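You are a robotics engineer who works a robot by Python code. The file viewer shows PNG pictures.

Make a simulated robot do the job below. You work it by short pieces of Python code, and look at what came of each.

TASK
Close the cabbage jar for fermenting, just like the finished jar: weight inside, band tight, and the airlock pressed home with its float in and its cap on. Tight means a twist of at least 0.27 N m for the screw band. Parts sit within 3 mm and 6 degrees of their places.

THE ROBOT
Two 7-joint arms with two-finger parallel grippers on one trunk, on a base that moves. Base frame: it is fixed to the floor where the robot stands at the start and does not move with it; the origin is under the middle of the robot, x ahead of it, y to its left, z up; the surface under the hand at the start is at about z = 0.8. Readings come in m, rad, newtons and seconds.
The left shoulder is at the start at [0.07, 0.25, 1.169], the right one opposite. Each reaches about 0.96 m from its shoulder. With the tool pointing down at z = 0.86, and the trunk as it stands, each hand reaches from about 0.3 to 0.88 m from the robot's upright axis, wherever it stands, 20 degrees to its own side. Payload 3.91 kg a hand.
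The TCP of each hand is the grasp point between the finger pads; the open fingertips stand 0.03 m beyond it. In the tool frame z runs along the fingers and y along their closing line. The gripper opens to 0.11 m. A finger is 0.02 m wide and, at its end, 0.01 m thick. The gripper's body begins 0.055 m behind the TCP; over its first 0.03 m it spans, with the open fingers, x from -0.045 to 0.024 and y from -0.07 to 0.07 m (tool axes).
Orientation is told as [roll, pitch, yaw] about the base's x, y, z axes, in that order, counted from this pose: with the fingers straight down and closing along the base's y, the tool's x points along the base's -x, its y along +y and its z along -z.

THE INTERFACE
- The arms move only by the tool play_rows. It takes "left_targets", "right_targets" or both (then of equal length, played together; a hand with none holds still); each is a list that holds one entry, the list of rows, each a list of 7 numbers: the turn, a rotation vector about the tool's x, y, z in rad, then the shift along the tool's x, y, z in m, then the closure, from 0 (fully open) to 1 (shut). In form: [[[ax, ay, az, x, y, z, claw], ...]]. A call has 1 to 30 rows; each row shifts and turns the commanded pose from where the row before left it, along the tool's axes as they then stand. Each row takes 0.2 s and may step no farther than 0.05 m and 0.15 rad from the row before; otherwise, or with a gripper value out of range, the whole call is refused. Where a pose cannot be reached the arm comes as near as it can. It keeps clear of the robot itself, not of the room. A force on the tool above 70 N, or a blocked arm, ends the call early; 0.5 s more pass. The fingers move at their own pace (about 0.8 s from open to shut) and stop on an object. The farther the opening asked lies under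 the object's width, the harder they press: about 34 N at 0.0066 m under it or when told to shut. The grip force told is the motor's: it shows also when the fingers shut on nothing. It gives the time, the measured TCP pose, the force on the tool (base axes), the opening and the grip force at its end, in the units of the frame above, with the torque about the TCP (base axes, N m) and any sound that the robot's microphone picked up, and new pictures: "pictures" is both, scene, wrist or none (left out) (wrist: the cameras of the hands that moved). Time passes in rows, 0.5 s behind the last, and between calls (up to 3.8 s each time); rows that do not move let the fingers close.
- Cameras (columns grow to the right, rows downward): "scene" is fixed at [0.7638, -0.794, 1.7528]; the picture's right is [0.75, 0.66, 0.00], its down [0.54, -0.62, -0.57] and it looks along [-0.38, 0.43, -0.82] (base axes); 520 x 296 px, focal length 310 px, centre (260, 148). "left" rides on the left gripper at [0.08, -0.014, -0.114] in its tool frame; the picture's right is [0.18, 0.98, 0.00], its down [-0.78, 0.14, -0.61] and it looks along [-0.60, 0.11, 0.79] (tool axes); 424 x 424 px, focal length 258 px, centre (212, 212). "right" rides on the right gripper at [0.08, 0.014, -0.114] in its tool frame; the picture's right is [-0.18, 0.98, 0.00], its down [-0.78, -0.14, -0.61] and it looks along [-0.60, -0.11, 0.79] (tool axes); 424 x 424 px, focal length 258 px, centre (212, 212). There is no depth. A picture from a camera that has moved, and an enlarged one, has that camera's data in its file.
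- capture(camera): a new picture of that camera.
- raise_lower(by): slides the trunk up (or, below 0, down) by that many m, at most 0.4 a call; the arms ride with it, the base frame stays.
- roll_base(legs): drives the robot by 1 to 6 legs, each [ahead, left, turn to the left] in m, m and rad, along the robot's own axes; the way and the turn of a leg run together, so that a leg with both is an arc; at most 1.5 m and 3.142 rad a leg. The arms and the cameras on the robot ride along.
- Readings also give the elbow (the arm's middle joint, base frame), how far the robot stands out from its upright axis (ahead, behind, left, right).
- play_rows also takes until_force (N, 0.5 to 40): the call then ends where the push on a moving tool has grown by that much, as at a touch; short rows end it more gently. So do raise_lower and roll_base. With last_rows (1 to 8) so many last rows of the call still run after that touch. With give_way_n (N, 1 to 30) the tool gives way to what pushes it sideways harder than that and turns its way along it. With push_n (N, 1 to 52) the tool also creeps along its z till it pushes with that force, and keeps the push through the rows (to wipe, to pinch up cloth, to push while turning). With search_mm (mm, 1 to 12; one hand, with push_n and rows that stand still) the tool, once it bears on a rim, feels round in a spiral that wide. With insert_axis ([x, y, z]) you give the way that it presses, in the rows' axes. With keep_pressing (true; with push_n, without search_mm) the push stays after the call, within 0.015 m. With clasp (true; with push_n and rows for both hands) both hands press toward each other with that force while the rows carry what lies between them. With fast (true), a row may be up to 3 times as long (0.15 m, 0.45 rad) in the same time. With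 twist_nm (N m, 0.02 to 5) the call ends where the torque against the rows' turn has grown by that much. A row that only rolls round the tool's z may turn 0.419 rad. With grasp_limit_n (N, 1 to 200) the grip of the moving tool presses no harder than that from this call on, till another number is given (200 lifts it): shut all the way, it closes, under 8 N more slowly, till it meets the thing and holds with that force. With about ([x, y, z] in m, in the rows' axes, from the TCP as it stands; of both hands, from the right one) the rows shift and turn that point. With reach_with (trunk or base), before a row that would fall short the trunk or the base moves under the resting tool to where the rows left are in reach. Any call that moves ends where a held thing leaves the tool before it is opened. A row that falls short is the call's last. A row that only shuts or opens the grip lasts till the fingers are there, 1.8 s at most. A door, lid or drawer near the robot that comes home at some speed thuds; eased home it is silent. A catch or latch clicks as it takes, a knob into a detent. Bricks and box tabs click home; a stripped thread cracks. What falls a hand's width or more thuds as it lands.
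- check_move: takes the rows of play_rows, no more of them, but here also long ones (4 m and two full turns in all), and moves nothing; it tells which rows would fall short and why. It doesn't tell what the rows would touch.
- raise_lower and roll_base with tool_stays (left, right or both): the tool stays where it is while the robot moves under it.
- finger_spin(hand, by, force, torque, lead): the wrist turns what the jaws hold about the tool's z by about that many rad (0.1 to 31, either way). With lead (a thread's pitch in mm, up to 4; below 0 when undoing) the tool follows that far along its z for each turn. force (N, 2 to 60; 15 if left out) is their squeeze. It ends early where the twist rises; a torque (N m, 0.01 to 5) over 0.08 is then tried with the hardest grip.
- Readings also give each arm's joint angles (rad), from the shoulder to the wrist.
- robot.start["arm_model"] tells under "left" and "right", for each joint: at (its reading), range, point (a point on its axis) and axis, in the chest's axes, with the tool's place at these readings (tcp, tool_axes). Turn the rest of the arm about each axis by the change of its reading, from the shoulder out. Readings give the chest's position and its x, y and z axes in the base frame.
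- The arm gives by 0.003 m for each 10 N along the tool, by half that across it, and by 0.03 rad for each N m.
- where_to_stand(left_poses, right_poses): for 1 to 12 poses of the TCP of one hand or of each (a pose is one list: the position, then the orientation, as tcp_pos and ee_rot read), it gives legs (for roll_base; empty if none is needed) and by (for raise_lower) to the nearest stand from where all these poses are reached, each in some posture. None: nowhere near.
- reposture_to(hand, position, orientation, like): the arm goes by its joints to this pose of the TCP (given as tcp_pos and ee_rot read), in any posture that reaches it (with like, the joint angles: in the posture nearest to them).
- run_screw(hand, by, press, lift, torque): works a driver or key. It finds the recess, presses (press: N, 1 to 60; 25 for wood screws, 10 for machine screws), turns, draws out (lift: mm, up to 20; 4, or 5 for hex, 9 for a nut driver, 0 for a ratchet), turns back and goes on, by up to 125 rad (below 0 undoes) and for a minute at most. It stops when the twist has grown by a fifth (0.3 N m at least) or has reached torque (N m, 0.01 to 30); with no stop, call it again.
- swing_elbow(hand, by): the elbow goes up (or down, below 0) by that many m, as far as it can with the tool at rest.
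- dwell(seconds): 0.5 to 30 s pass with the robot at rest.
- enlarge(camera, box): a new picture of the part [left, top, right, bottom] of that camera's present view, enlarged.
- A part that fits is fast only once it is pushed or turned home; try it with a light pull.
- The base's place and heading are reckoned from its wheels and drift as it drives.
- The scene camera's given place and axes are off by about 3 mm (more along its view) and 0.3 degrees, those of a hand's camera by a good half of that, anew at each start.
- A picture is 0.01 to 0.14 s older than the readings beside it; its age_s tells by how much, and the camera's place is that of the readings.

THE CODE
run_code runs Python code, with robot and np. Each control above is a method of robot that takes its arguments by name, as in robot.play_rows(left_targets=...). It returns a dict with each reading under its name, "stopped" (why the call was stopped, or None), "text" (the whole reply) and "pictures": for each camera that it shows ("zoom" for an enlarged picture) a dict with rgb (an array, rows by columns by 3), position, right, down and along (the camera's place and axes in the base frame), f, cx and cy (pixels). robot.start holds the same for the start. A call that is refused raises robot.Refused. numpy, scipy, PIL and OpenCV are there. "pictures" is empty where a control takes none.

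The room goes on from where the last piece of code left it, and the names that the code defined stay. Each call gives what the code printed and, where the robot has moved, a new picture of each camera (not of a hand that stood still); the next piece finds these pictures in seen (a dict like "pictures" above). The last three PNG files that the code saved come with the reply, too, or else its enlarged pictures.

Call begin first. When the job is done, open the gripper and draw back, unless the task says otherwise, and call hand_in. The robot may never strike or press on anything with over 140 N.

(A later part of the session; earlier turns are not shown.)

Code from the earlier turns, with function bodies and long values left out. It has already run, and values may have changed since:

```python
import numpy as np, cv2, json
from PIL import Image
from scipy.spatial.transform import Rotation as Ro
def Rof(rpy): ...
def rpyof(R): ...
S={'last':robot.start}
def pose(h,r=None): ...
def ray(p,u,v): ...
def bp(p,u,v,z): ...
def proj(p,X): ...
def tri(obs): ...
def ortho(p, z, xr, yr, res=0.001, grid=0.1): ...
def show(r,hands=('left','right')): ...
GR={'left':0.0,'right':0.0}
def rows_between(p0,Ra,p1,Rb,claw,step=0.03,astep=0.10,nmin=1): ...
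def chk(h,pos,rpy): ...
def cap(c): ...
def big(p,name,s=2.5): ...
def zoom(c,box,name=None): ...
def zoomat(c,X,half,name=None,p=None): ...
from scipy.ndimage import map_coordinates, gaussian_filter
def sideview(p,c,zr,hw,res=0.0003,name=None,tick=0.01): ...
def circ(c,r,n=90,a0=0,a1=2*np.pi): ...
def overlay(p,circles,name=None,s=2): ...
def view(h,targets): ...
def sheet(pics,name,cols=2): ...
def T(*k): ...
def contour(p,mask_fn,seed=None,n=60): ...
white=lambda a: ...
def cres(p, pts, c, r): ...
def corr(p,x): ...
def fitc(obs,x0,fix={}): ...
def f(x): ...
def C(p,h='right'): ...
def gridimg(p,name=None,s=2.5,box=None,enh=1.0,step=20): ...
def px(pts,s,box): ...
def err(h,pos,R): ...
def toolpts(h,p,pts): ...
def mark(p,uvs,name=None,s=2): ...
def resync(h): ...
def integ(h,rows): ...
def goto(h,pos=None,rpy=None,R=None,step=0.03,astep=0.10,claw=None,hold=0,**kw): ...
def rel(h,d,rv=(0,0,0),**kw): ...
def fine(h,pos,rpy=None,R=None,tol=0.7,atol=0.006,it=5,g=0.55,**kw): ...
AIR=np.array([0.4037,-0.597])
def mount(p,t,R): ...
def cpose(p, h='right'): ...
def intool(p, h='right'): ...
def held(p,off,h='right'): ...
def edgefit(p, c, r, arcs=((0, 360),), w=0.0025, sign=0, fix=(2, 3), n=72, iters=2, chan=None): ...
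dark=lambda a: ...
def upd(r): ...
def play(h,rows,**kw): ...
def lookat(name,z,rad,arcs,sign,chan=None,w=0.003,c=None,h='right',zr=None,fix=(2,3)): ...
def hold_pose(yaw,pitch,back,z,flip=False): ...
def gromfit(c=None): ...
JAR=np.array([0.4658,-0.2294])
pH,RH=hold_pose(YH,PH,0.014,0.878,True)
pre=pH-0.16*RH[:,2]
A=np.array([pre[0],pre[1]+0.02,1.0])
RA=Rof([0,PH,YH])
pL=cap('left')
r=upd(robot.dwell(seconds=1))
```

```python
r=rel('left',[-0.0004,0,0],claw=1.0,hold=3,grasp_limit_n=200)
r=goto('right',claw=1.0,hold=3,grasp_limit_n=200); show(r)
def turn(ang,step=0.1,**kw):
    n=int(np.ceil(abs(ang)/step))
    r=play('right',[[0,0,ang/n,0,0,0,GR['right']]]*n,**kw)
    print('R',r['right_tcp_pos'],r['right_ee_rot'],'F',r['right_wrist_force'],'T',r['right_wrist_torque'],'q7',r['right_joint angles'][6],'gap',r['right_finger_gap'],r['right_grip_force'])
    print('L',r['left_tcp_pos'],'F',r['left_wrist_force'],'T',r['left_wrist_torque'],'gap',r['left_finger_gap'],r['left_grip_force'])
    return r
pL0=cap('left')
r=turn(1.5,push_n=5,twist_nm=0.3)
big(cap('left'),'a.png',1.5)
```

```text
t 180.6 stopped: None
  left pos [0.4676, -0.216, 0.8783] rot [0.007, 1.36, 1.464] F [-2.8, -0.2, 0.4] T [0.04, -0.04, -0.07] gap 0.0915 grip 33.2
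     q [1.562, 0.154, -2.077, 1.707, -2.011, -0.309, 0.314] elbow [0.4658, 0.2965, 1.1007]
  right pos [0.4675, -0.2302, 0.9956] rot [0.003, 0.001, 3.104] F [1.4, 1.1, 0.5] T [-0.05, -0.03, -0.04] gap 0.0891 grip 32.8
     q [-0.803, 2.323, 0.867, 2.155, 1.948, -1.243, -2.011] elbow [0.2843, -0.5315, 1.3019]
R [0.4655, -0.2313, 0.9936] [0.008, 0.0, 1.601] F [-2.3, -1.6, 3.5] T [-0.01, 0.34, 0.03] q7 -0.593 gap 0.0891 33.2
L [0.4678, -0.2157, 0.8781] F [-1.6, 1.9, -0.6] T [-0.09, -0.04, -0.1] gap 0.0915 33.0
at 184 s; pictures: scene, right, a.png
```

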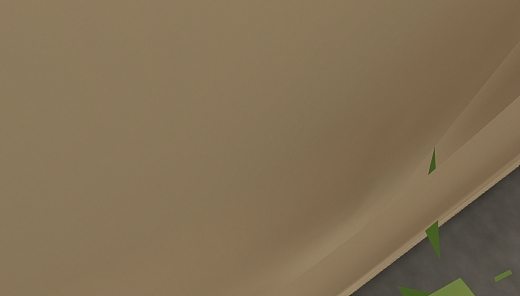

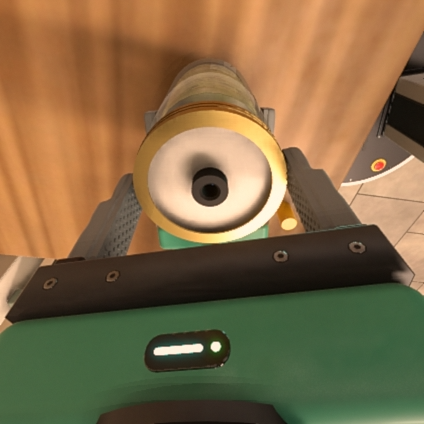

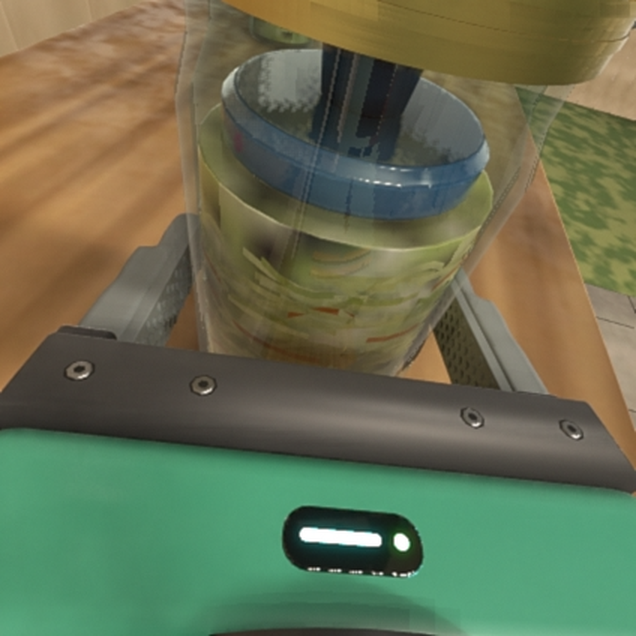

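```python
r=turn(1.7,push_n=5,twist_nm=0.3)
zt,yg,M=gromfit()
if not r['stopped']:
    r=turn(1.7,push_n=5,twist_nm=0.3)
    zt,yg,M=gromfit()
big(cap('left'),'a.png',1.5)
print([l for l in S['last']['text'].split('\n') if 'allow' in l])
```

```text
R [0.4658, -0.2298, 0.9931] [0.009, 0.005, -0.093] F [-4.2, 1.9, 4.3] T [0.21, 0.02, 0.02] q7 0.99 gap 0.0891 33.6
L [0.4682, -0.2164, 0.8788] F [3.6, 0.6, 0.1] T [0.03, 0.05, 0.04] gap 0.0915 32.9
grommet top in tool [-0.0005 -0.     -0.0096  0.0109] 0.13 foot [ 0.0006 -0.0001 -0.0201  0.0109] 0.06
R [0.4661, -0.2287, 0.9913] [0.005, 0.004, -1.793] F [-1.4, 4.1, 3.2] T [0.02, -0.11, 0.06] q7 2.704 gap 0.0891 33.4
L [0.4681, -0.2168, 0.879] F [2.2, -1.7, -0.9] T [0.18, -0.01, 0.11] gap 0.0915 33.5
grommet top in tool [-0.     -0.0002 -0.0093  0.0109] 0.08 foot [ 0.0007 -0.0004 -0.0198  0.0109] 0.06
["right joints allow a turn about the tool's z of: [0.175, -5.934]"]
at 192 s; pictures: scene, right, a.png
```

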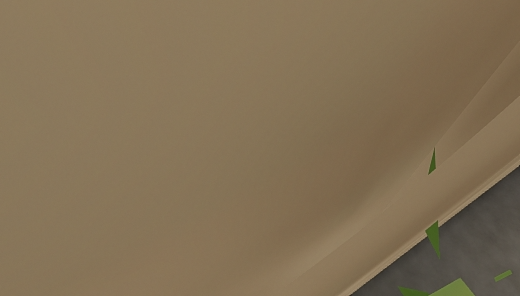

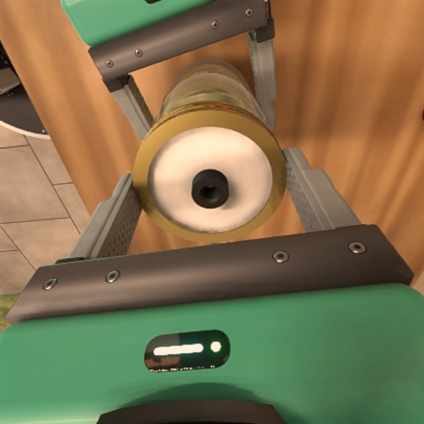

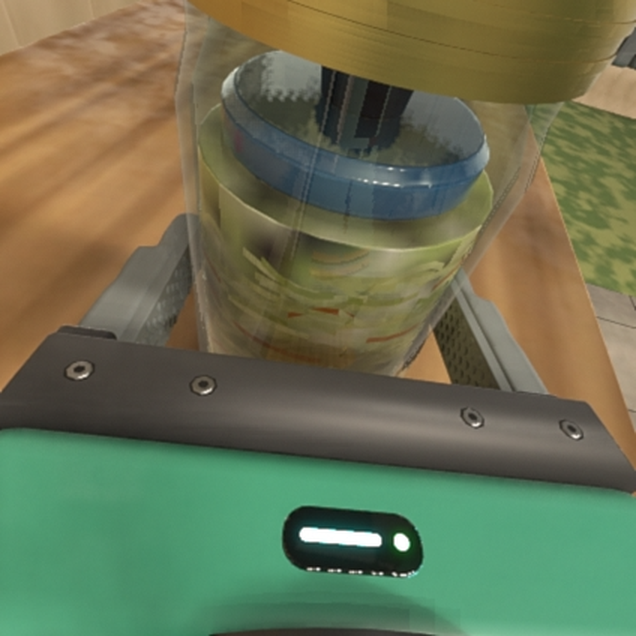

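```python
r=goto('right',claw=0.07,hold=3); show(r,['right'])
resync('right')
r=play('right',[[0,0,-0.2,0,0,0,GR['right']]]*16+[[0,0,0,0,0,0,GR['right']]]); show(r,['right'])
zt,yg,M=gromfit(); d=M.T@np.r_[yg[:2]-[-0.0001,-0.0002],0]; print('to move',(d*1000).round(1))
overlay(zt,[(yg[:3],0.0109)],'a.png')
```

```text
t 193.7 stopped: None
  right pos [0.4666, -0.2282, 0.9911] rot [0.006, 0.002, -1.796] F [-0.1, 0.4, -0.8] T [0.01, 0.02, -0.02] gap 0.102 grip 0.2
     q [-0.543, 2.578, 0.489, 2.162, 2.185, -0.915, 2.709] elbow [0.2626, -0.4579, 1.3985]
t 197.3 stopped: None
  right pos [0.4673, -0.2305, 0.9901] rot [0.001, 0.001, 1.402] F [-0.5, -0.2, 0.1] T [0.0, -0.01, 0.01] gap 0.102 grip 0.1
     q [-0.895, 2.278, 0.969, 2.161, 1.892, -1.299, -0.281] elbow [0.2884, -0.5449, 1.275]
grommet top in tool [-0.0001  0.0011 -0.0076  0.0109] 0.1 foot [ 0.0008  0.001  -0.0181  0.0109] 0.06
to move [-1.3  0.2  0. ]
at 197 s; pictures: scene, right, a.png
```

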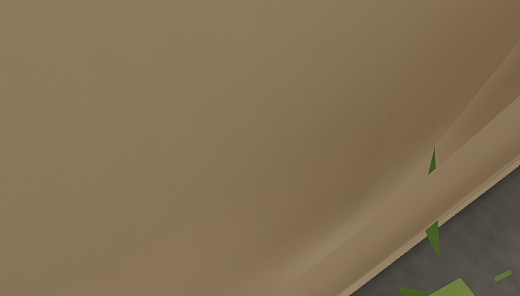

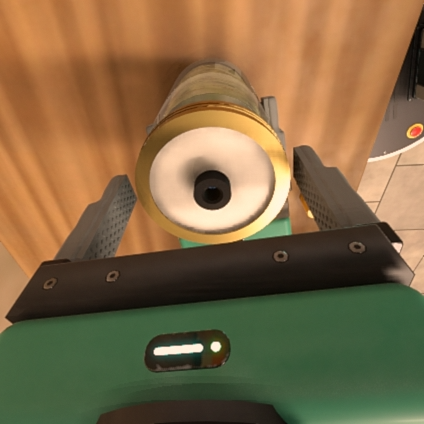

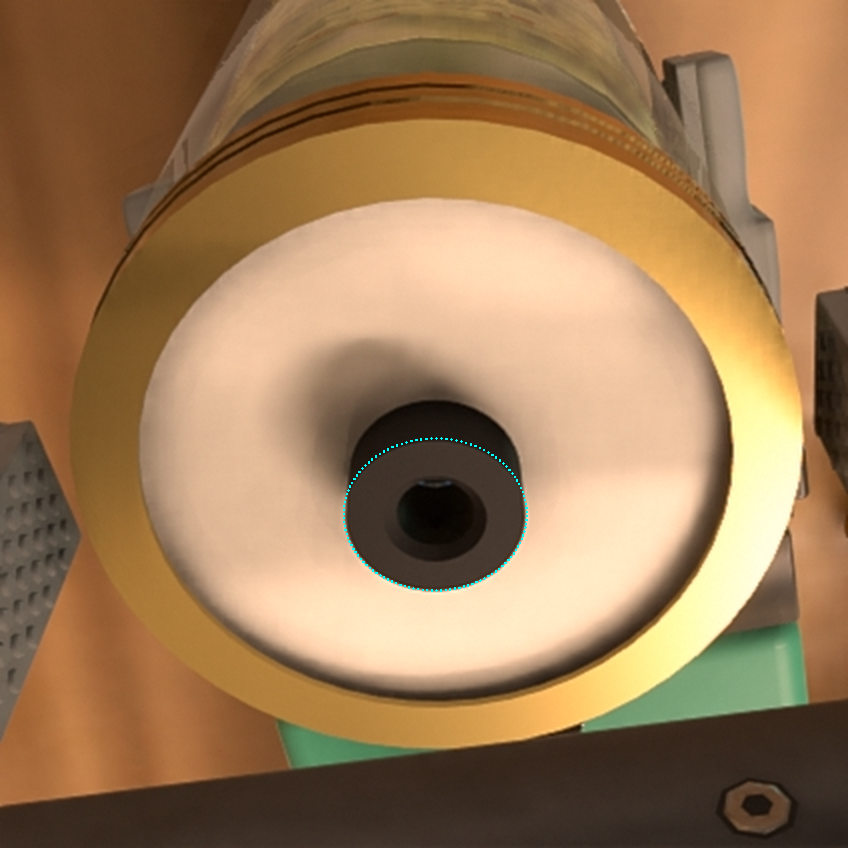

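```python
r=rel('right',[-0.001,0.0002,0],hold=1)
r=goto('right',claw=1.0,hold=4); show(r)
r=turn(2.1,step=0.07,push_n=4,twist_nm=0.25)
r=upd(robot.dwell(seconds=0.6)); show(r)
```

```text
t 199.3 stopped: None
  left pos [0.4685, -0.2154, 0.8792] rot [0.007, 1.362, 1.465] F [0.3, 0.9, -1.1] T [-0.06, -0.05, -0.01] gap 0.0915 grip 33.2
     q [1.559, 0.155, -2.075, 1.707, -2.009, -0.309, 0.309] elbow [0.4679, 0.2961, 1.0959]
  right pos [0.4658, -0.2306, 0.9906] rot [0.001, 0.003, 1.401] F [-2.2, 0.6, 0.2] T [-0.02, -0.02, 0.01] gap 0.0887 grip 34.5
     q [-0.894, 2.278, 0.967, 2.162, 1.897, -1.3, -0.279] elbow [0.2884, -0.5399, 1.2737]
R [0.4651, -0.2284, 0.9892] [0.002, 0.001, -0.693] F [-4.5, 2.8, 4.9] T [0.16, 0.14, 0.06] q7 1.717 gap 0.0887 34.2
L [0.4686, -0.2155, 0.8792] F [2.9, -0.8, -0.3] T [0.13, 0.01, 0.04] gap 0.0915 33.2
t 206.3 stopped: None
  left pos [0.4686, -0.2155, 0.8793] rot [0.013, 1.362, 1.468] F [2.7, -1.5, 0.8] T [0.08, 0.0, -0.01] gap 0.0915 grip 32.6
     q [1.56, 0.152, -2.079, 1.705, -2.009, -0.309, 0.314] elbow [0.4685, 0.2949, 1.1024]
  right pos [0.4652, -0.2284, 0.9892] rot [0.002, 0.003, -0.693] F [-4.3, 2.9, 5.2] T [0.15, 0.13, 0.02] gap 0.0887 grip 34.0
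     q [-0.668, 2.431, 0.667, 2.162, 2.039, -1.075, 1.717] elbow [0.2742, -0.5017, 1.3476]
at 206 s; pictures: scene, right
```

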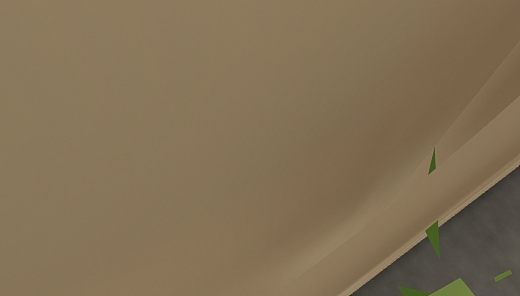

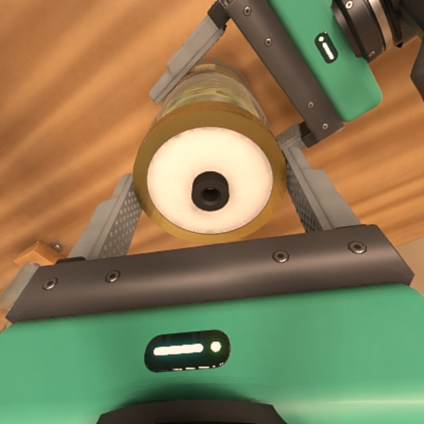

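```python
r=turn(1.0,step=0.05,push_n=4,twist_nm=0.25)
r=upd(robot.dwell(seconds=0.6)); show(r)
z=zoom('right',[120,85,300,265],'a.png')
```

```text
>> stopped in row 13 (right hand): the torque grew by the amount asked; the commanded pose is now the measured one
R [0.4656, -0.2282, 0.9887] [0.001, 0.002, -1.302] F [-2.5, -0.4, 0.1] T [0.01, -0.03, -0.09] q7 2.276 gap 0.0887 34.0
L [0.4687, -0.2157, 0.8792] F [0.8, 2.4, -0.2] T [-0.19, 0.03, 0.05] gap 0.0915 32.9
t 210.6 stopped: None
  left pos [0.4687, -0.2157, 0.8792] rot [0.008, 1.362, 1.463] F [0.7, 1.9, 0.3] T [-0.01, -0.01, 0.16] gap 0.0915 grip 33.3
     q [1.56, 0.152, -2.079, 1.705, -2.011, -0.311, 0.314] elbow [0.4696, 0.2933, 1.0997]
  right pos [0.4656, -0.2282, 0.9887] rot [0.001, 0.002, -1.302] F [-2.0, 0.3, 0.5] T [0.01, 0.03, -0.1] gap 0.0887 grip 33.5
     q [-0.602, 2.506, 0.567, 2.164, 2.108, -0.986, 2.276] elbow [0.2707, -0.4775, 1.3746]
at 211 s; pictures: scene, right, a.png
```

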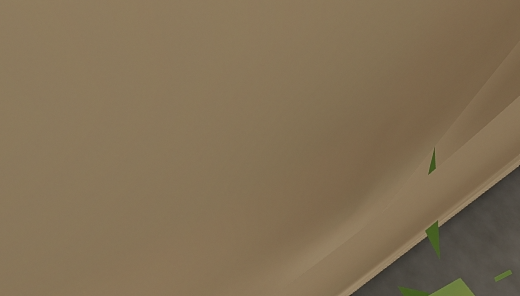

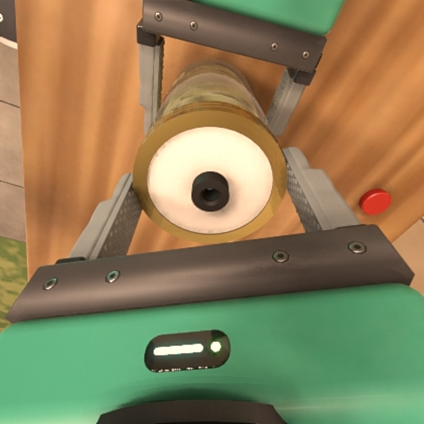

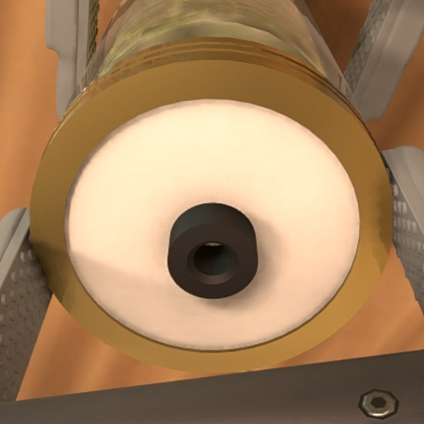

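```python
for i in range(24):
    r=play('right',[[0,0,0.012,0,0,0,1.0],[0,0,0,0,0,0,1.0]],twist_nm=0.5)
    print(i,'yaw',r['right_ee_rot'][2],'q7',r['right_joint angles'][6],'Tz R',r['right_wrist_torque'][2],'Tz L',r['left_wrist_torque'][2],'F',r['right_wrist_force'])
    if r['right_wrist_torque'][2]>0.43 or r['stopped']: break
for i in range(3):
    r=upd(robot.dwell(seconds=0.5)); print(r['right_wrist_torque'],r['left_wrist_torque'],r['right_mean force'],r['left_mean force'])
big(cap('left'),'a.png',1.5)
```

```text
0 yaw -1.307 q7 2.293 Tz R 0.12 Tz L -0.02 F [-1.2, 0.1, 0.8]
1 yaw -1.312 q7 2.316 Tz R 0.36 Tz L -0.2 F [-2.3, -0.4, -0.9]
2 yaw -1.321 q7 2.335 Tz R 0.33 Tz L -0.15 F [-3.1, 1.0, -0.4]
3 yaw -1.346 q7 2.374 Tz R 0.07 Tz L -0.02 F [-0.8, 1.9, -0.1]
4 yaw -1.354 q7 2.393 Tz R 0.08 Tz L 0.03 F [0.1, 1.6, 0.5]
5 yaw -1.372 q7 2.424 Tz R 0.05 Tz L -0.01 F [-1.7, 0.8, 0.6]
6 yaw -1.378 q7 2.429 Tz R 0.04 Tz L -0.08 F [-0.9, 2.7, -0.1]
7 yaw -1.396 q7 2.445 Tz R 0.01 Tz L -0.04 F [-1.3, 1.0, 2.5]
8 yaw -1.404 q7 2.454 Tz R 0.08 Tz L 0.0 F [-2.2, 1.0, 0.0]
9 yaw -1.42 q7 2.468 Tz R 0.05 Tz L -0.02 F [0.3, 1.8, 0.3]
10 yaw -1.425 q7 2.475 Tz R 0.03 Tz L 0.02 F [0.1, 2.3, -0.7]
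11 yaw -1.444 q7 2.491 Tz R 0.03 Tz L 0.03 F [-1.9, 0.7, 1.3]
12 yaw -1.452 q7 2.501 Tz R -0.11 Tz L 0.26 F [1.0, -1.3, 0.5]
13 yaw -1.464 q7 2.512 Tz R 0.08 Tz L 0.0 F [0.2, -1.9, 0.1]
14 yaw -1.468 q7 2.515 Tz R 0.31 Tz L -0.18 F [1.2, -2.7, 0.7]
15 yaw -1.472 q7 2.522 Tz R 0.49 Tz L -0.43 F [0.4, -3.6, 1.5]
[-0.03, -0.05, 0.37] [-0.07, 0.1, -0.47] [0.58, -3.28, 0.84] [-1.28, 1.11, 0.03]
[-0.02, -0.05, 0.38] [-0.06, -0.06, -0.4] [0.89, -3.08, -0.41] [-1.26, 1.27, 0.07]
[0.08, -0.05, 0.49] [-0.29, 0.04, -0.68] [0.53, -2.37, 0.08] [-0.84, 1.54, 0.25]
at 221 s; pictures: scene, right, a.png
```

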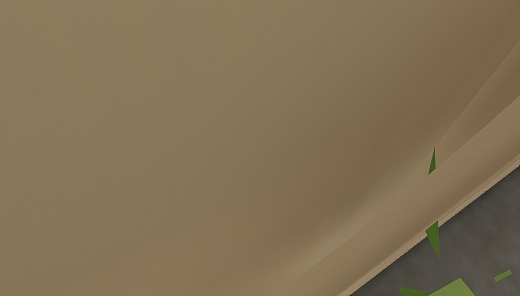

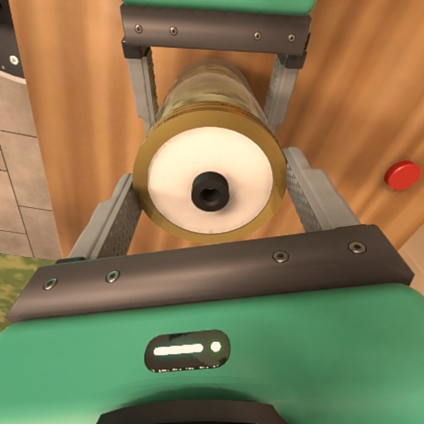

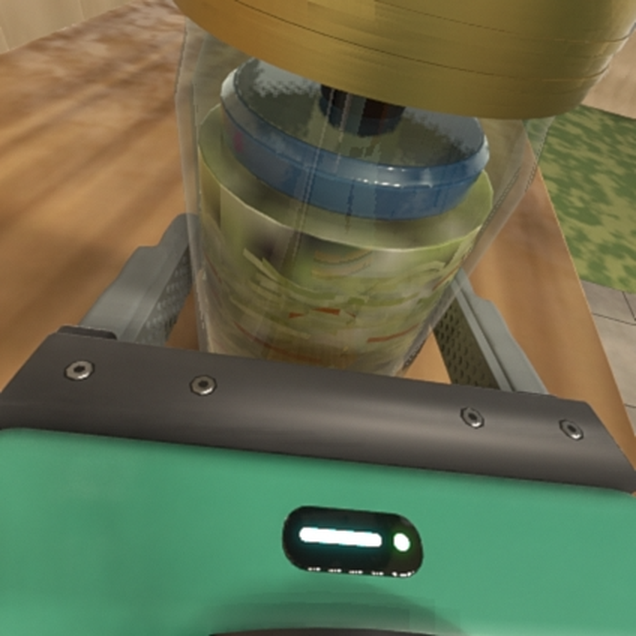

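```python
print(S['last']['text'])
for i in range(8):
    r=play('right',[[0,0,0.005,0,0,0,1.0]]+[[0,0,0,0,0,0,1.0]]*3,twist_nm=0.35)
    print(i,'yaw',r['right_ee_rot'][2],'q7',r['right_joint angles'][6],'Tz R',r['right_wrist_torque'][2],'Tz L',r['left_wrist_torque'][2],'F',r['right_wrist_force'],'cam yaw',rpyof(cpose(cap('right'))[1])[2].round(4))
    if r['right_wrist_torque'][2]>0.6 or r['stopped']: break
```

```text
clock: 220.6
left_tcp_pos: [0.4683, -0.2155, 0.8792]
left_ee_rot: [0.008, 1.36, 1.445]
left_wrist_force: [-0.7, 3.0, 0.8]
left_mean force: [-0.84, 1.54, 0.25]
left_wrist_torque: [-0.29, 0.04, -0.68]
left_finger_gap: 0.0915
left_grip_force: 33.4
left_joint angles: [1.58, 0.141, -2.101, 1.698, -2.025, -0.339, 0.34]
left_elbow: [0.4677, 0.2896, 1.1081]
right_tcp_pos: [0.4646, -0.2297, 0.9888]
right_ee_rot: [0.001, 0.0, -1.477]
right_wrist_force: [0.4, -4.2, 0.7]
right_mean force: [0.53, -2.37, 0.08]
right_wrist_torque: [0.08, -0.05, 0.49]
right_finger_gap: 0.0887
right_grip_force: 33.6
right_joint angles: [-0.695, 2.41, 0.702, 2.166, 2.012, -1.1, 2.525]
right_elbow: [0.2793, -0.5083, 1.3389]
trunk travel left (down, up): [-0.549, 0.391]
robot x, y, heading: [0.0037, 0.0027, -0.001]
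stands out: [0.546, 0.29, 0.359, 0.593]
chest position: [0.0032, -0.0015, 1.1133]
chest axes: [[1.0, 0.0, -0.0037], [0.0, 1.0, 0.0013], [0.0037, -0.0013, 1.0]]
0 yaw -1.482 q7 2.529 Tz R 0.45 Tz L -0.32 F [-1.1, 1.0, 0.3] cam yaw -1.4812
1 yaw -1.484 q7 2.531 Tz R 0.48 Tz L -0.48 F [-2.2, 1.6, 0.2] cam yaw -1.4841
2 yaw -1.488 q7 2.532 Tz R 0.49 Tz L -0.47 F [-1.6, 1.0, 0.2] cam yaw -1.4872
3 yaw -1.497 q7 2.543 Tz R 0.51 Tz L -0.45 F [-1.9, 0.7, -0.1] cam yaw -1.4983
4 yaw -1.501 q7 2.546 Tz R 0.46 Tz L -0.37 F [-1.6, 0.5, -0.9] cam yaw -1.5013
5 yaw -1.505 q7 2.55 Tz R 0.52 Tz L -0.5 F [-1.8, 0.0, -1.0] cam yaw -1.5047
6 yaw -1.511 q7 2.555 Tz R 0.47 Tz L -0.54 F [-2.1, -0.5, -0.3] cam yaw -1.5106
7 yaw -1.516 q7 2.56 Tz R 0.48 Tz L -0.62 F [-0.2, -2.5, 0.8] cam yaw -1.5159
at 228 s; pictures: scene
```

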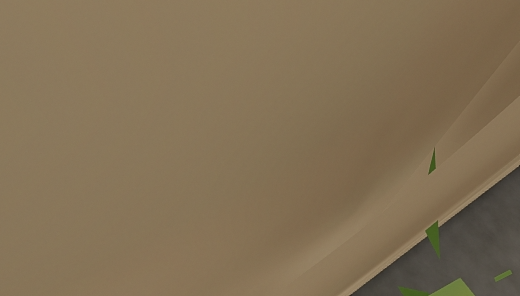

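```python
pL1=cap('left'); zl1=zoom('left',[130,0,420,290]); zr1=zoom('right',[120,85,300,265])
print(S['last']['left_ee_rot'],S['last']['left_tcp_pos'])
for i in range(8):
    r=play('right',[[0,0,0.008,0,0,0,1.0]]+[[0,0,0,0,0,0,1.0]]*2,twist_nm=0.3)
    RL=cpose(cap('left'),'right')[1]
    print(i,'yaw',r['right_ee_rot'][2],'Tz R',r['right_wrist_torque'][2],'Tz L',r['left_wrist_torque'][2],'F',r['right_wrist_force'],'left heading',np.arctan2(*pose('left')[1][[1,0],1]).round(3))
    if r['right_wrist_torque'][2]>0.62 or r['stopped']: break
pL2=cap('left'); zl2=zoom('left',[130,0,420,290]); zr2=zoom('right',[120,85,300,265])
def flow(a,b,box):
    A=cv2.cvtColor(a['rgb'],cv2.COLOR_RGB2GRAY).astype(np.float32)[box[1]:box[3],box[0]:box[2]];B=cv2.cvtColor(b['rgb'],cv2.COLOR_RGB2GRAY).astype(np.float32)[box[1]:box[3],box[0]:box[2]]
    return cv2.phaseCorrelate(A,B,cv2.createHanningWindow(A.shape[::-1],cv2.CV_32F))
print('cabbage shift px',flow(pL0,pL1,(160,165,260,230)),flow(pL1,pL2,(160,165,260,230)))
sheet([zl1,zl2,zr1,zr2],'a.png')
```

```text
[0.007, 1.36, 1.446] [0.4684, -0.2155, 0.8792]
0 yaw -1.523 Tz R 0.47 Tz L -0.63 F [-0.6, -1.8, 0.8] left heading 3.01
1 yaw -1.535 Tz R 0.43 Tz L -0.41 F [1.0, -2.2, 0.6] left heading 3.01
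2 yaw -1.541 Tz R 0.53 Tz L -0.52 F [0.3, -3.5, -0.2] left heading 3.01
3 yaw -1.546 Tz R 0.45 Tz L -0.53 F [1.3, -3.6, -0.8] left heading 3.01
4 yaw -1.56 Tz R 0.45 Tz L -0.42 F [0.8, -3.4, -0.1] left heading 3.01
5 yaw -1.564 Tz R 0.46 Tz L -0.56 F [-0.4, -1.1, -1.0] left heading 3.01
6 yaw -1.571 Tz R 0.52 Tz L -0.59 F [-0.6, 0.3, -0.9] left heading 3.009
7 yaw -1.58 Tz R 0.42 Tz L -0.28 F [-1.2, 0.9, 0.4] left heading 3.01
cabbage shift px ((0.6591853979555182, 0.6154416142355998), 0.966576054626041) ((0.010431527399397567, -0.02617971008046993), 0.9698611532317267)
at 234 s; pictures: scene, right, a.png
```

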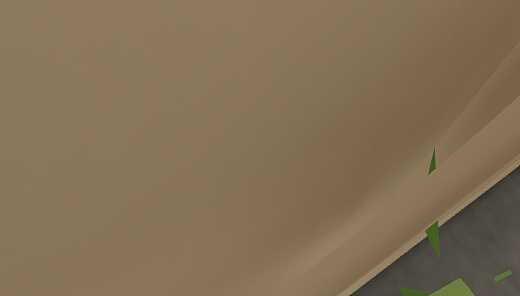

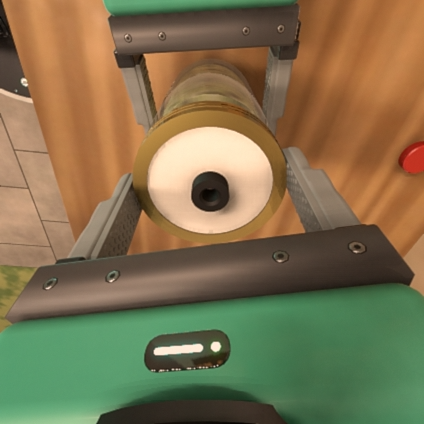

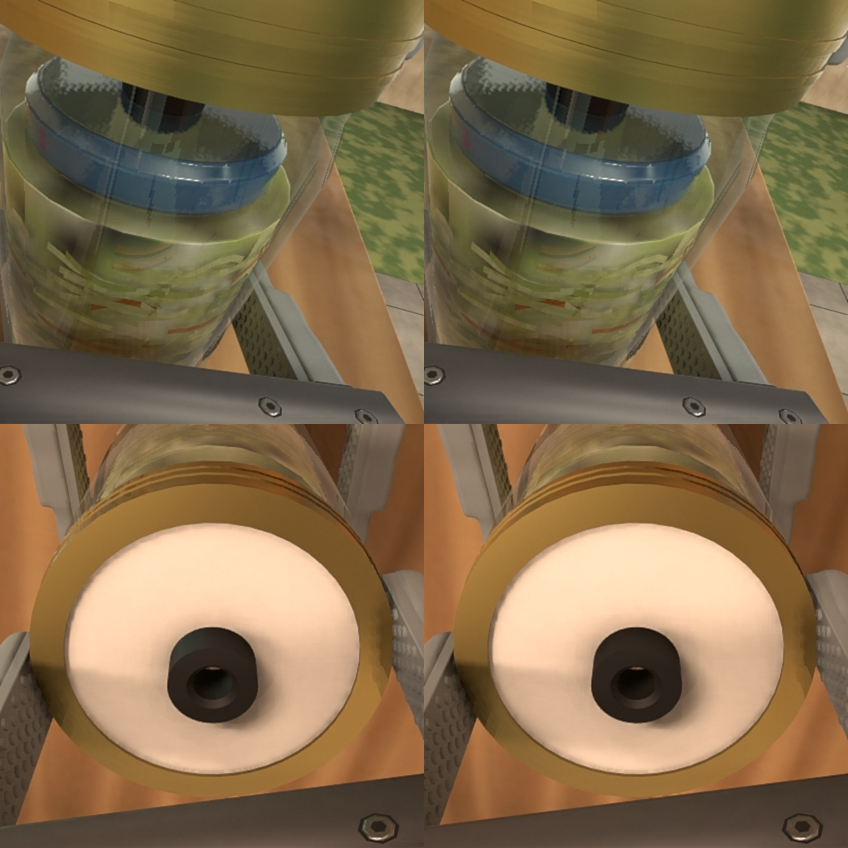

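```python
def enh(p,box,s=3,k=6):
    a=p['rgb'].astype(float).mean(-1); a=gaussian_filter(a,0.7)-gaussian_filter(a,5)
    im=Image.fromarray(np.clip(128+k*a,0,255).astype(np.uint8)).crop(box); return im.resize((im.width*s,im.height*s),Image.LANCZOS).convert('RGB')
sheet([enh(zl1,(20,0,424,130),3,12),enh(zl2,(20,0,424,130),3,12)],'a.png',1)
sheet([enh(zr1,(20,20,410,130),3,6),enh(zr2,(20,20,410,130),3,6)],'b.png',1)
```

```text
at 234 s; pictures: a.png, b.png
```

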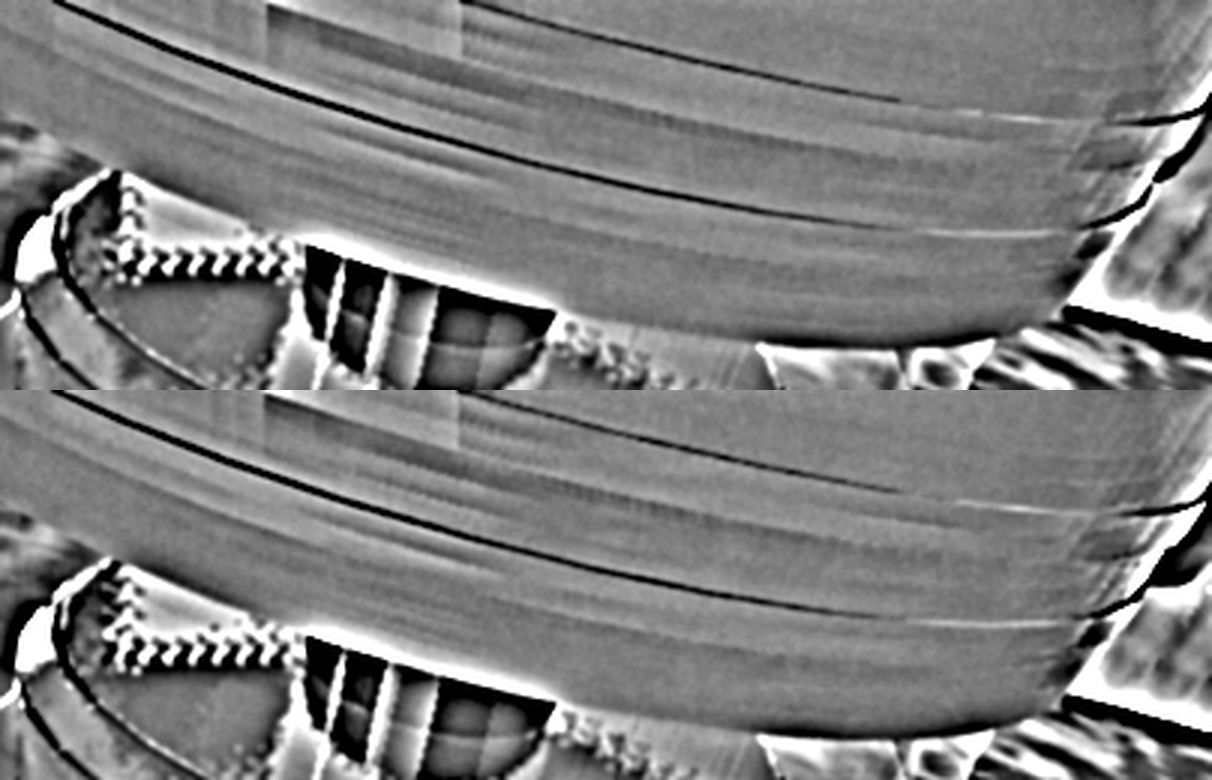

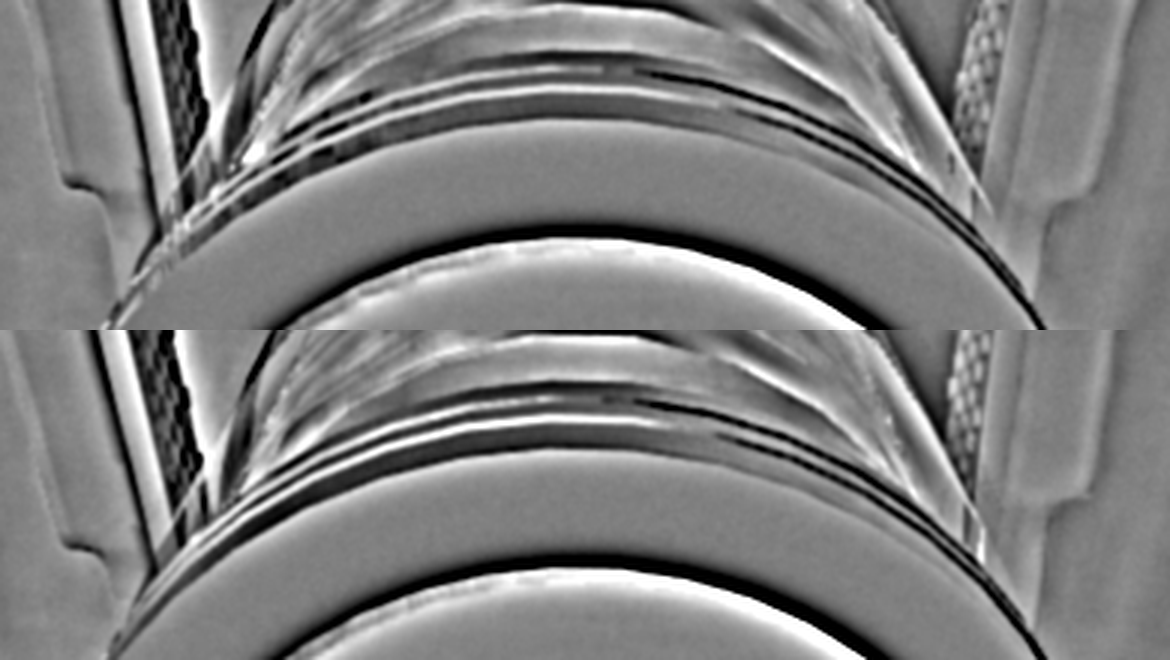

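```python
def facets(z,zc=-0.0155,r0=0.0362,Ns=(24,28,32,36,40,48,56,64)):
    zt=intool(z); y,e,pts=edgefit(zt,[0.0003,-0.0002,zc],r0,sign=-1,chan=(0,0,1),fix=(2,),w=0.002)
    img=gaussian_filter(zt['rgb'][...,2].astype(float),0.7)
    A=np.radians(np.arange(0,360,0.5)); s=np.linspace(-0.0008,0.0008,41); rr=[]
    for a in A:
        P=np.stack([y[0]+(y[3]+s)*np.cos(a),y[1]+(y[3]+s)*np.sin(a),np.full(41,y[2])],-1); uv=proj(zt,P)
        v=map_coordinates(img,[uv[:,1]-0.5,uv[:,0]-0.5],order=1); g=np.maximum(-np.gradient(v),0)**2
        rr.append((g*s).sum()/g.sum())
    rr=np.array(rr); rr=rr-gaussian_filter(rr,15,mode='wrap')
    return {N:(round(abs(c)*1e6,1),round(np.angle(c)/N,4)) for N in Ns for c in [2*np.mean(rr*np.exp(1j*N*A))]}
print(facets(zr1));print(facets(zr2))
```

```text
{24: (np.float64(6.4), np.float64(-0.0906)), 28: (np.float64(6.4), np.float64(-0.1081)), 32: (np.float64(6.4), np.float64(0.077)), 36: (np.float64(4.8), np.float64(0.0365)), 40: (np.float64(0.7), np.float64(0.0241)), 48: (np.float64(29.1), np.float64(-0.0036)), 56: (np.float64(1.8), np.float64(-0.0192)), 64: (np.float64(3.5), np.float64(-0.0373))}
{24: (np.float64(9.2), np.float64(-0.1013)), 28: (np.float64(6.1), np.float64(0.0887)), 32: (np.float64(4.3), np.float64(0.0773)), 36: (np.float64(6.2), np.float64(0.0398)), 40: (np.float64(5.0), np.float64(-0.0146)), 48: (np.float64(30.9), np.float64(-0.0035)), 56: (np.float64(2.4), np.float64(0.0102)), 64: (np.float64(3.2), np.float64(-0.0281))}
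at 234 s; pictures: none, as the robot has not moved
```

```python
r=play('right',[[0,0,-0.012,0,0,0,1.0]]+[[0,0,0,0,0,0,1.0]]*2); print('unloaded',r['right_wrist_torque'],r['left_wrist_torque'])
r=goto('right',claw=0.07,hold=3); resync('right')
r=play('right',[[0,0,-0.2,0,0,0,GR['right']]]*7+[[0,0,0,0,0,0,GR['right']]]); show(r,['right'])
zt,yg,M=gromfit(); d=M.T@np.r_[yg[:2]-[-0.0001,-0.0002],0]; print('to move',(d*1000).round(1))
r=rel('right',0.7*d,hold=1)
r=goto('right',claw=1.0,hold=4); show(r)
for i in range(10):
    r=play('right',[[0,0,0.007,0,0,0,1.0]]+[[0,0,0,0,0,0,1.0]]*2,twist_nm=0.5)
    print(i,'yaw',r['right_ee_rot'][2],'Tz R',r['right_wrist_torque'][2],'Tz L',r['left_wrist_torque'][2],'F',r['right_wrist_force'])
    if r['stopped'] or (i>=5 and r['right_wrist_torque'][2]>0.4): break
```

```text
unloaded [-0.03, -0.02, 0.34] [0.05, -0.08, -0.38]
t 237.2 stopped: None
  right pos [0.4652, -0.228, 0.9886] rot [0.004, -0.002, -0.183] F [-0.3, 0.7, 0.2] T [-0.01, -0.01, -0.03] gap 0.1027 grip 0.0
     q [-0.82, 2.321, 0.869, 2.164, 1.93, -1.223, 1.29] elbow [0.2881, -0.5336, 1.3006]
grommet top in tool [-0.0011 -0.0019 -0.0057  0.0109] 0.11 foot [-0.0001 -0.0021 -0.0162  0.0109] 0.06
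to move [-1.3 -1.5 -0. ]
t 239.1 stopped: None
  left pos [0.4685, -0.2155, 0.8792] rot [0.008, 1.36, 1.457] F [-2.1, 1.1, -0.8] T [0.01, -0.1, 0.06] gap 0.0915 grip 33.6
     q [1.567, 0.15, -2.087, 1.703, -2.016, -0.319, 0.323] elbow [0.4671, 0.2918, 1.1012]
  right pos [0.4658, -0.2285, 0.9885] rot [0.004, 0.0, -0.18] F [1.3, -2.1, -0.1] T [0.01, 0.0, 0.01] gap 0.0893 grip 33.9
     q [-0.817, 2.318, 0.866, 2.168, 1.93, -1.225, 1.285] elbow [0.2854, -0.537, 1.302]
0 yaw -0.183 Tz R 0.23 Tz L -0.15 F [-0.3, -3.4, -0.2]
1 yaw -0.185 Tz R 0.31 Tz L -0.35 F [-0.7, -5.5, 0.3]
2 yaw -0.191 Tz R 0.32 Tz L -0.29 F [-1.1, -0.4, -0.5]
3 yaw -0.193 Tz R 0.45 Tz L -0.51 F [-1.5, -1.1, -0.2]
4 yaw -0.198 Tz R 0.47 Tz L -0.36 F [-2.1, -0.2, 1.0]
5 yaw -0.21 Tz R 0.5 Tz L -0.33 F [0.1, 0.6, 0.1]
at 243 s; pictures: scene, right, 366_zoom.png
```

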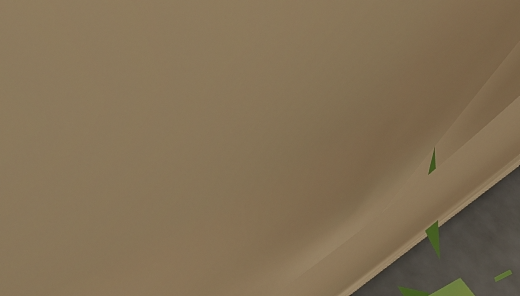

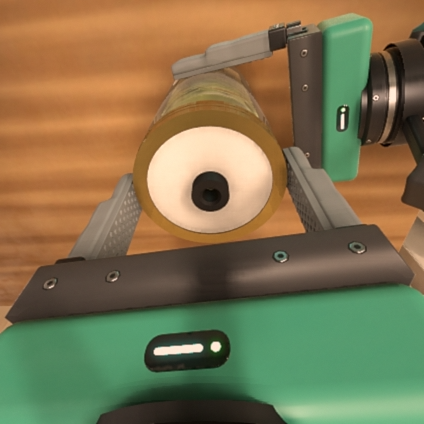

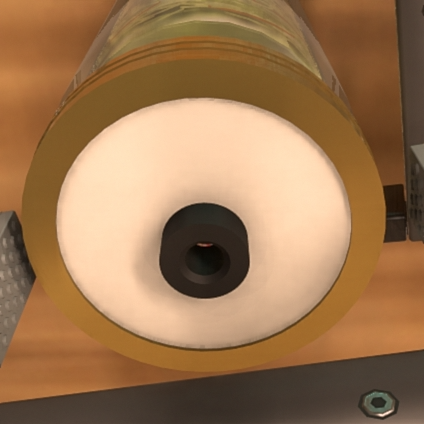

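```python
r=play('right',[[0,0,-0.012,0,0,0,1.0]]+[[0,0,0,0,0,0,1.0]]*1); print('unloaded',r['right_wrist_torque'],r['left_wrist_torque'])
r=goto('right',claw=0.05,hold=3); resync('right')
r=rel('right',[0,0,0.04],step=0.01)
r=goto('right',[JAR[0]+0.01,JAR[1]-0.01,1.07],[0,0,0])
r=goto('left',claw=0.0,hold=3); resync('left'); show(r,['left'])
r=goto('left',pH-0.06*RH[:,2],R=RH,step=0.008,until_force=5)
r=goto('left',pre,R=RH,step=0.02)
r=goto('left',A,R=RA@Ro.from_rotvec([0,0,np.pi]).as_matrix())
r=play('left',[[0,0,np.pi/16,0,0,0,0]]*16)
LV=[0.445,-0.045,1.03]; LVR=[0,-1.0,-1.45]
r=goto('left',LV,LVR,hold=2); show(r)
y,p0,p=lookat('band inner',0.9725,0.0362,((0,360),),-1,(0,0,1),c=JAR,zr=0.05)
overlay(p,[(y[:3],0.0362),([*y[:2],0.9823],0.0109)],'a.png')
zL=zoomat('left',[*JAR,0.975],55); sideview(zL,JAR,(0.92,1.01),0.06,0.00013,'b.png')
```

```text
unloaded [0.14, 0.04, 0.34] [0.02, 0.1, -0.6]
t 248.8 stopped: None
  left pos [0.469, -0.2157, 0.8792] rot [0.011, 1.359, 1.463] F [0.7, -0.1, 0.5] T [-0.01, -0.01, 0.01] gap 0.11 grip 0.0
     q [1.571, 0.148, -2.089, 1.703, -2.016, -0.321, 0.328] elbow [0.468, 0.2887, 1.1007]
t 259.6 stopped: None
  left pos [0.4438, -0.0442, 1.0281] rot [0.005, -1.004, -1.459] F [0.6, -0.1, -0.2] T [-0.01, -0.02, -0.01] gap 0.11 grip 0.0
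     q [2.238, 0.49, -2.243, 2.229, -2.417, -0.01, -1.979] elbow [0.3568, 0.4259, 1.3252]
  right pos [0.4762, -0.2366, 1.0719] rot [0.0, 0.001, 0.006] F [-0.5, 0.0, -0.5] T [-0.01, 0.03, 0.04] gap 0.1043 grip 0.1
     q [-0.721, 2.299, 0.963, 2.066, 2.075, -1.405, 1.005] elbow [0.2634, -0.5402, 1.3163]
band inner [ 0.4663 -0.2286  0.9725  0.0362] rms 0.35 72 | tcp [ 0.4769 -0.2359  1.0712] [-0.     0.001  0.006] target-tcp mm [-10.6   7.3]
at 260 s; pictures: scene, right, left, a.png, b.png
```

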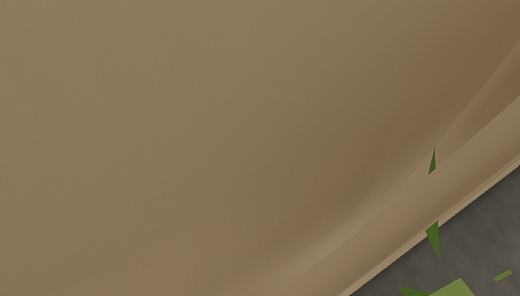

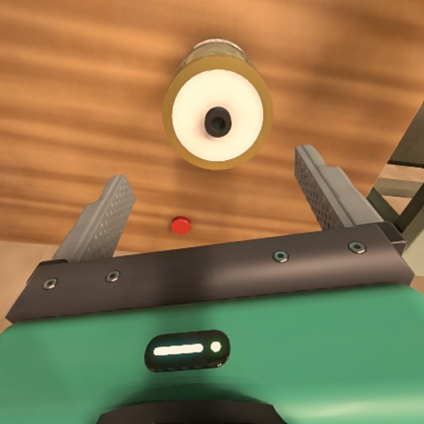

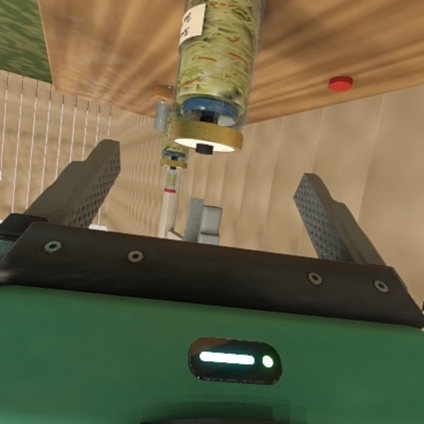

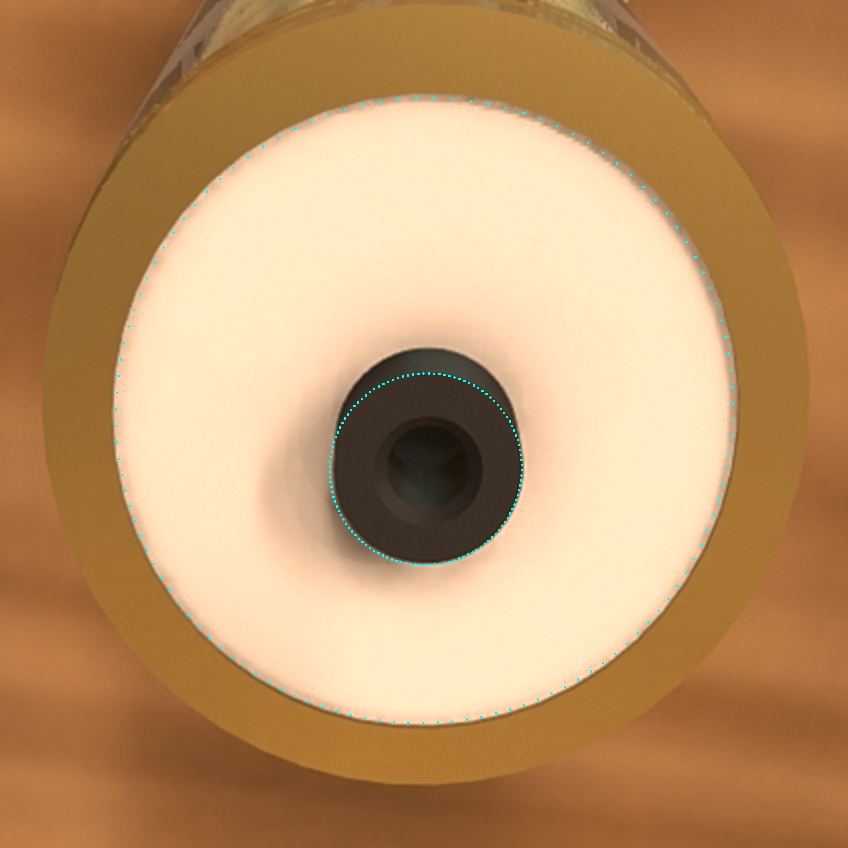

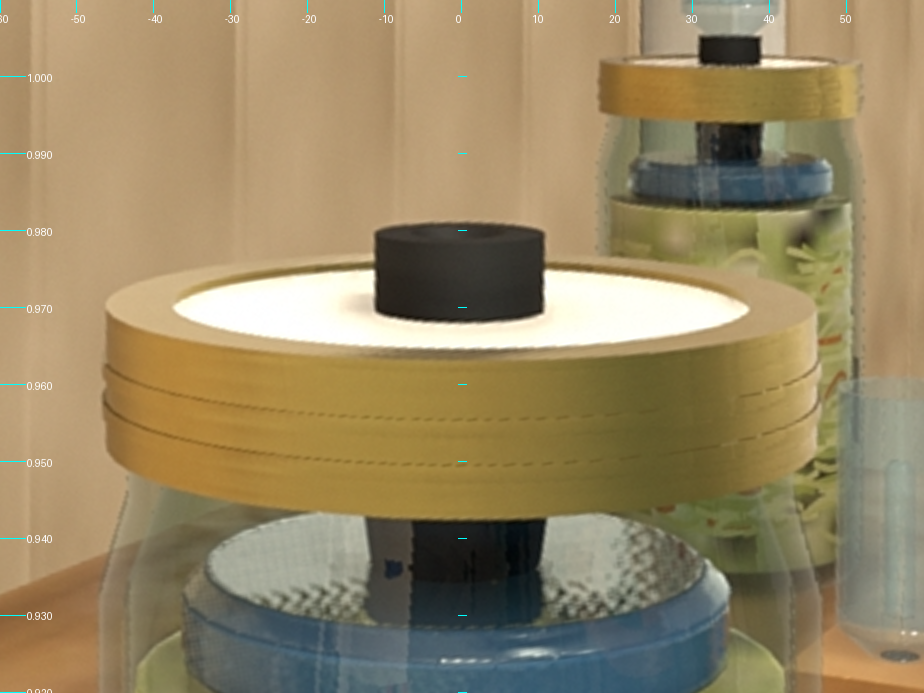

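```python
JAR=np.array([0.4661,-0.2289])
r=goto('right',[0.43,-0.45,1.06],[0,0,0],claw=0.5)
r=goto('right',[AIR[0],AIR[1],0.945],[0,0,0],hold=2); show(r,['right'])
y,p0,p=lookat('air rim',0.898,0.0164,((-90,90),),0,c=AIR,zr=0.035,w=0.0012)
overlay(p,[(y[:3],0.0164),([*y[:2],0.8273],0.0052)],'a.png')
```

```text
t 263.6 stopped: None
  right pos [0.4085, -0.5971, 0.9474] rot [-0.003, -0.002, 0.007] F [0.6, 0.7, -0.7] T [0.04, 0.0, 0.02] gap 0.0547 grip 0.0
     q [-0.595, 1.382, 0.803, 1.901, 1.478, -1.805, 0.19] elbow [0.0454, -0.6471, 1.0523]
air rim [ 0.4034 -0.5973  0.898   0.0164] rms 0.2 25 | tcp [ 0.4086 -0.5959  0.9467] [-0.003 -0.002  0.004] target-tcp mm [-5.3 -1.3]
at 264 s; pictures: scene, right, a.png
```

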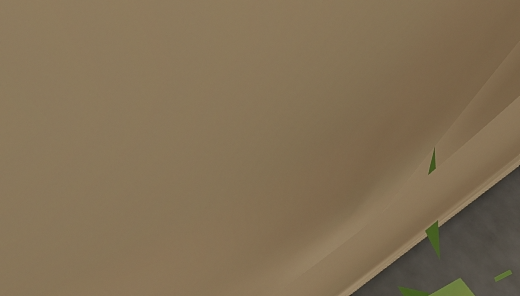

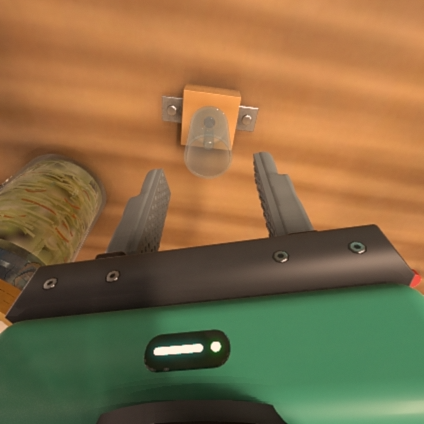

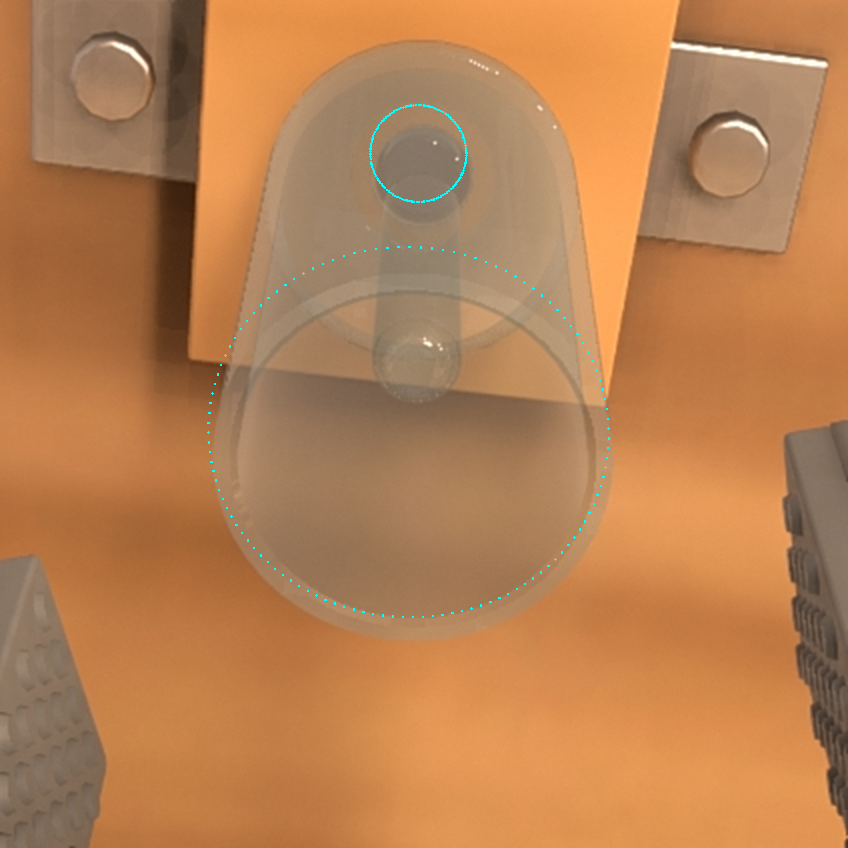

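```python
resync('right')
r=rel('right',[-0.003,-0.0009,-0.02],[0.002,0.002,0],step=0.01)
r=rel('right',[0,0,-0.042],step=0.005,until_force=3,hold=1); show(r,['right'])
z=zoom('right',[140,85,290,260]); zt=intool(z); t,R=cpose(z); print(t.round(4),rpyof(R).round(3))
dz=0.898-t[2]
im=overlay(zt,[([0,0,dz],0.0164),([0,0,dz-0.0707],0.0052)],'a.png')
```

```text
t 267.1 stopped: None
  right pos [0.4027, -0.598, 0.8844] rot [-0.005, -0.001, 0.005] F [-0.6, 0.1, 0.2] T [0.0, 0.02, -0.01] gap 0.0547 grip 0.0
     q [-0.628, 1.332, 0.7, 1.906, 1.401, -1.684, 0.173] elbow [0.0341, -0.6432, 1.0348]
[ 0.4029 -0.5977  0.8833] [-0.003 -0.001  0.005]
at 267 s; pictures: scene, right, a.png
```

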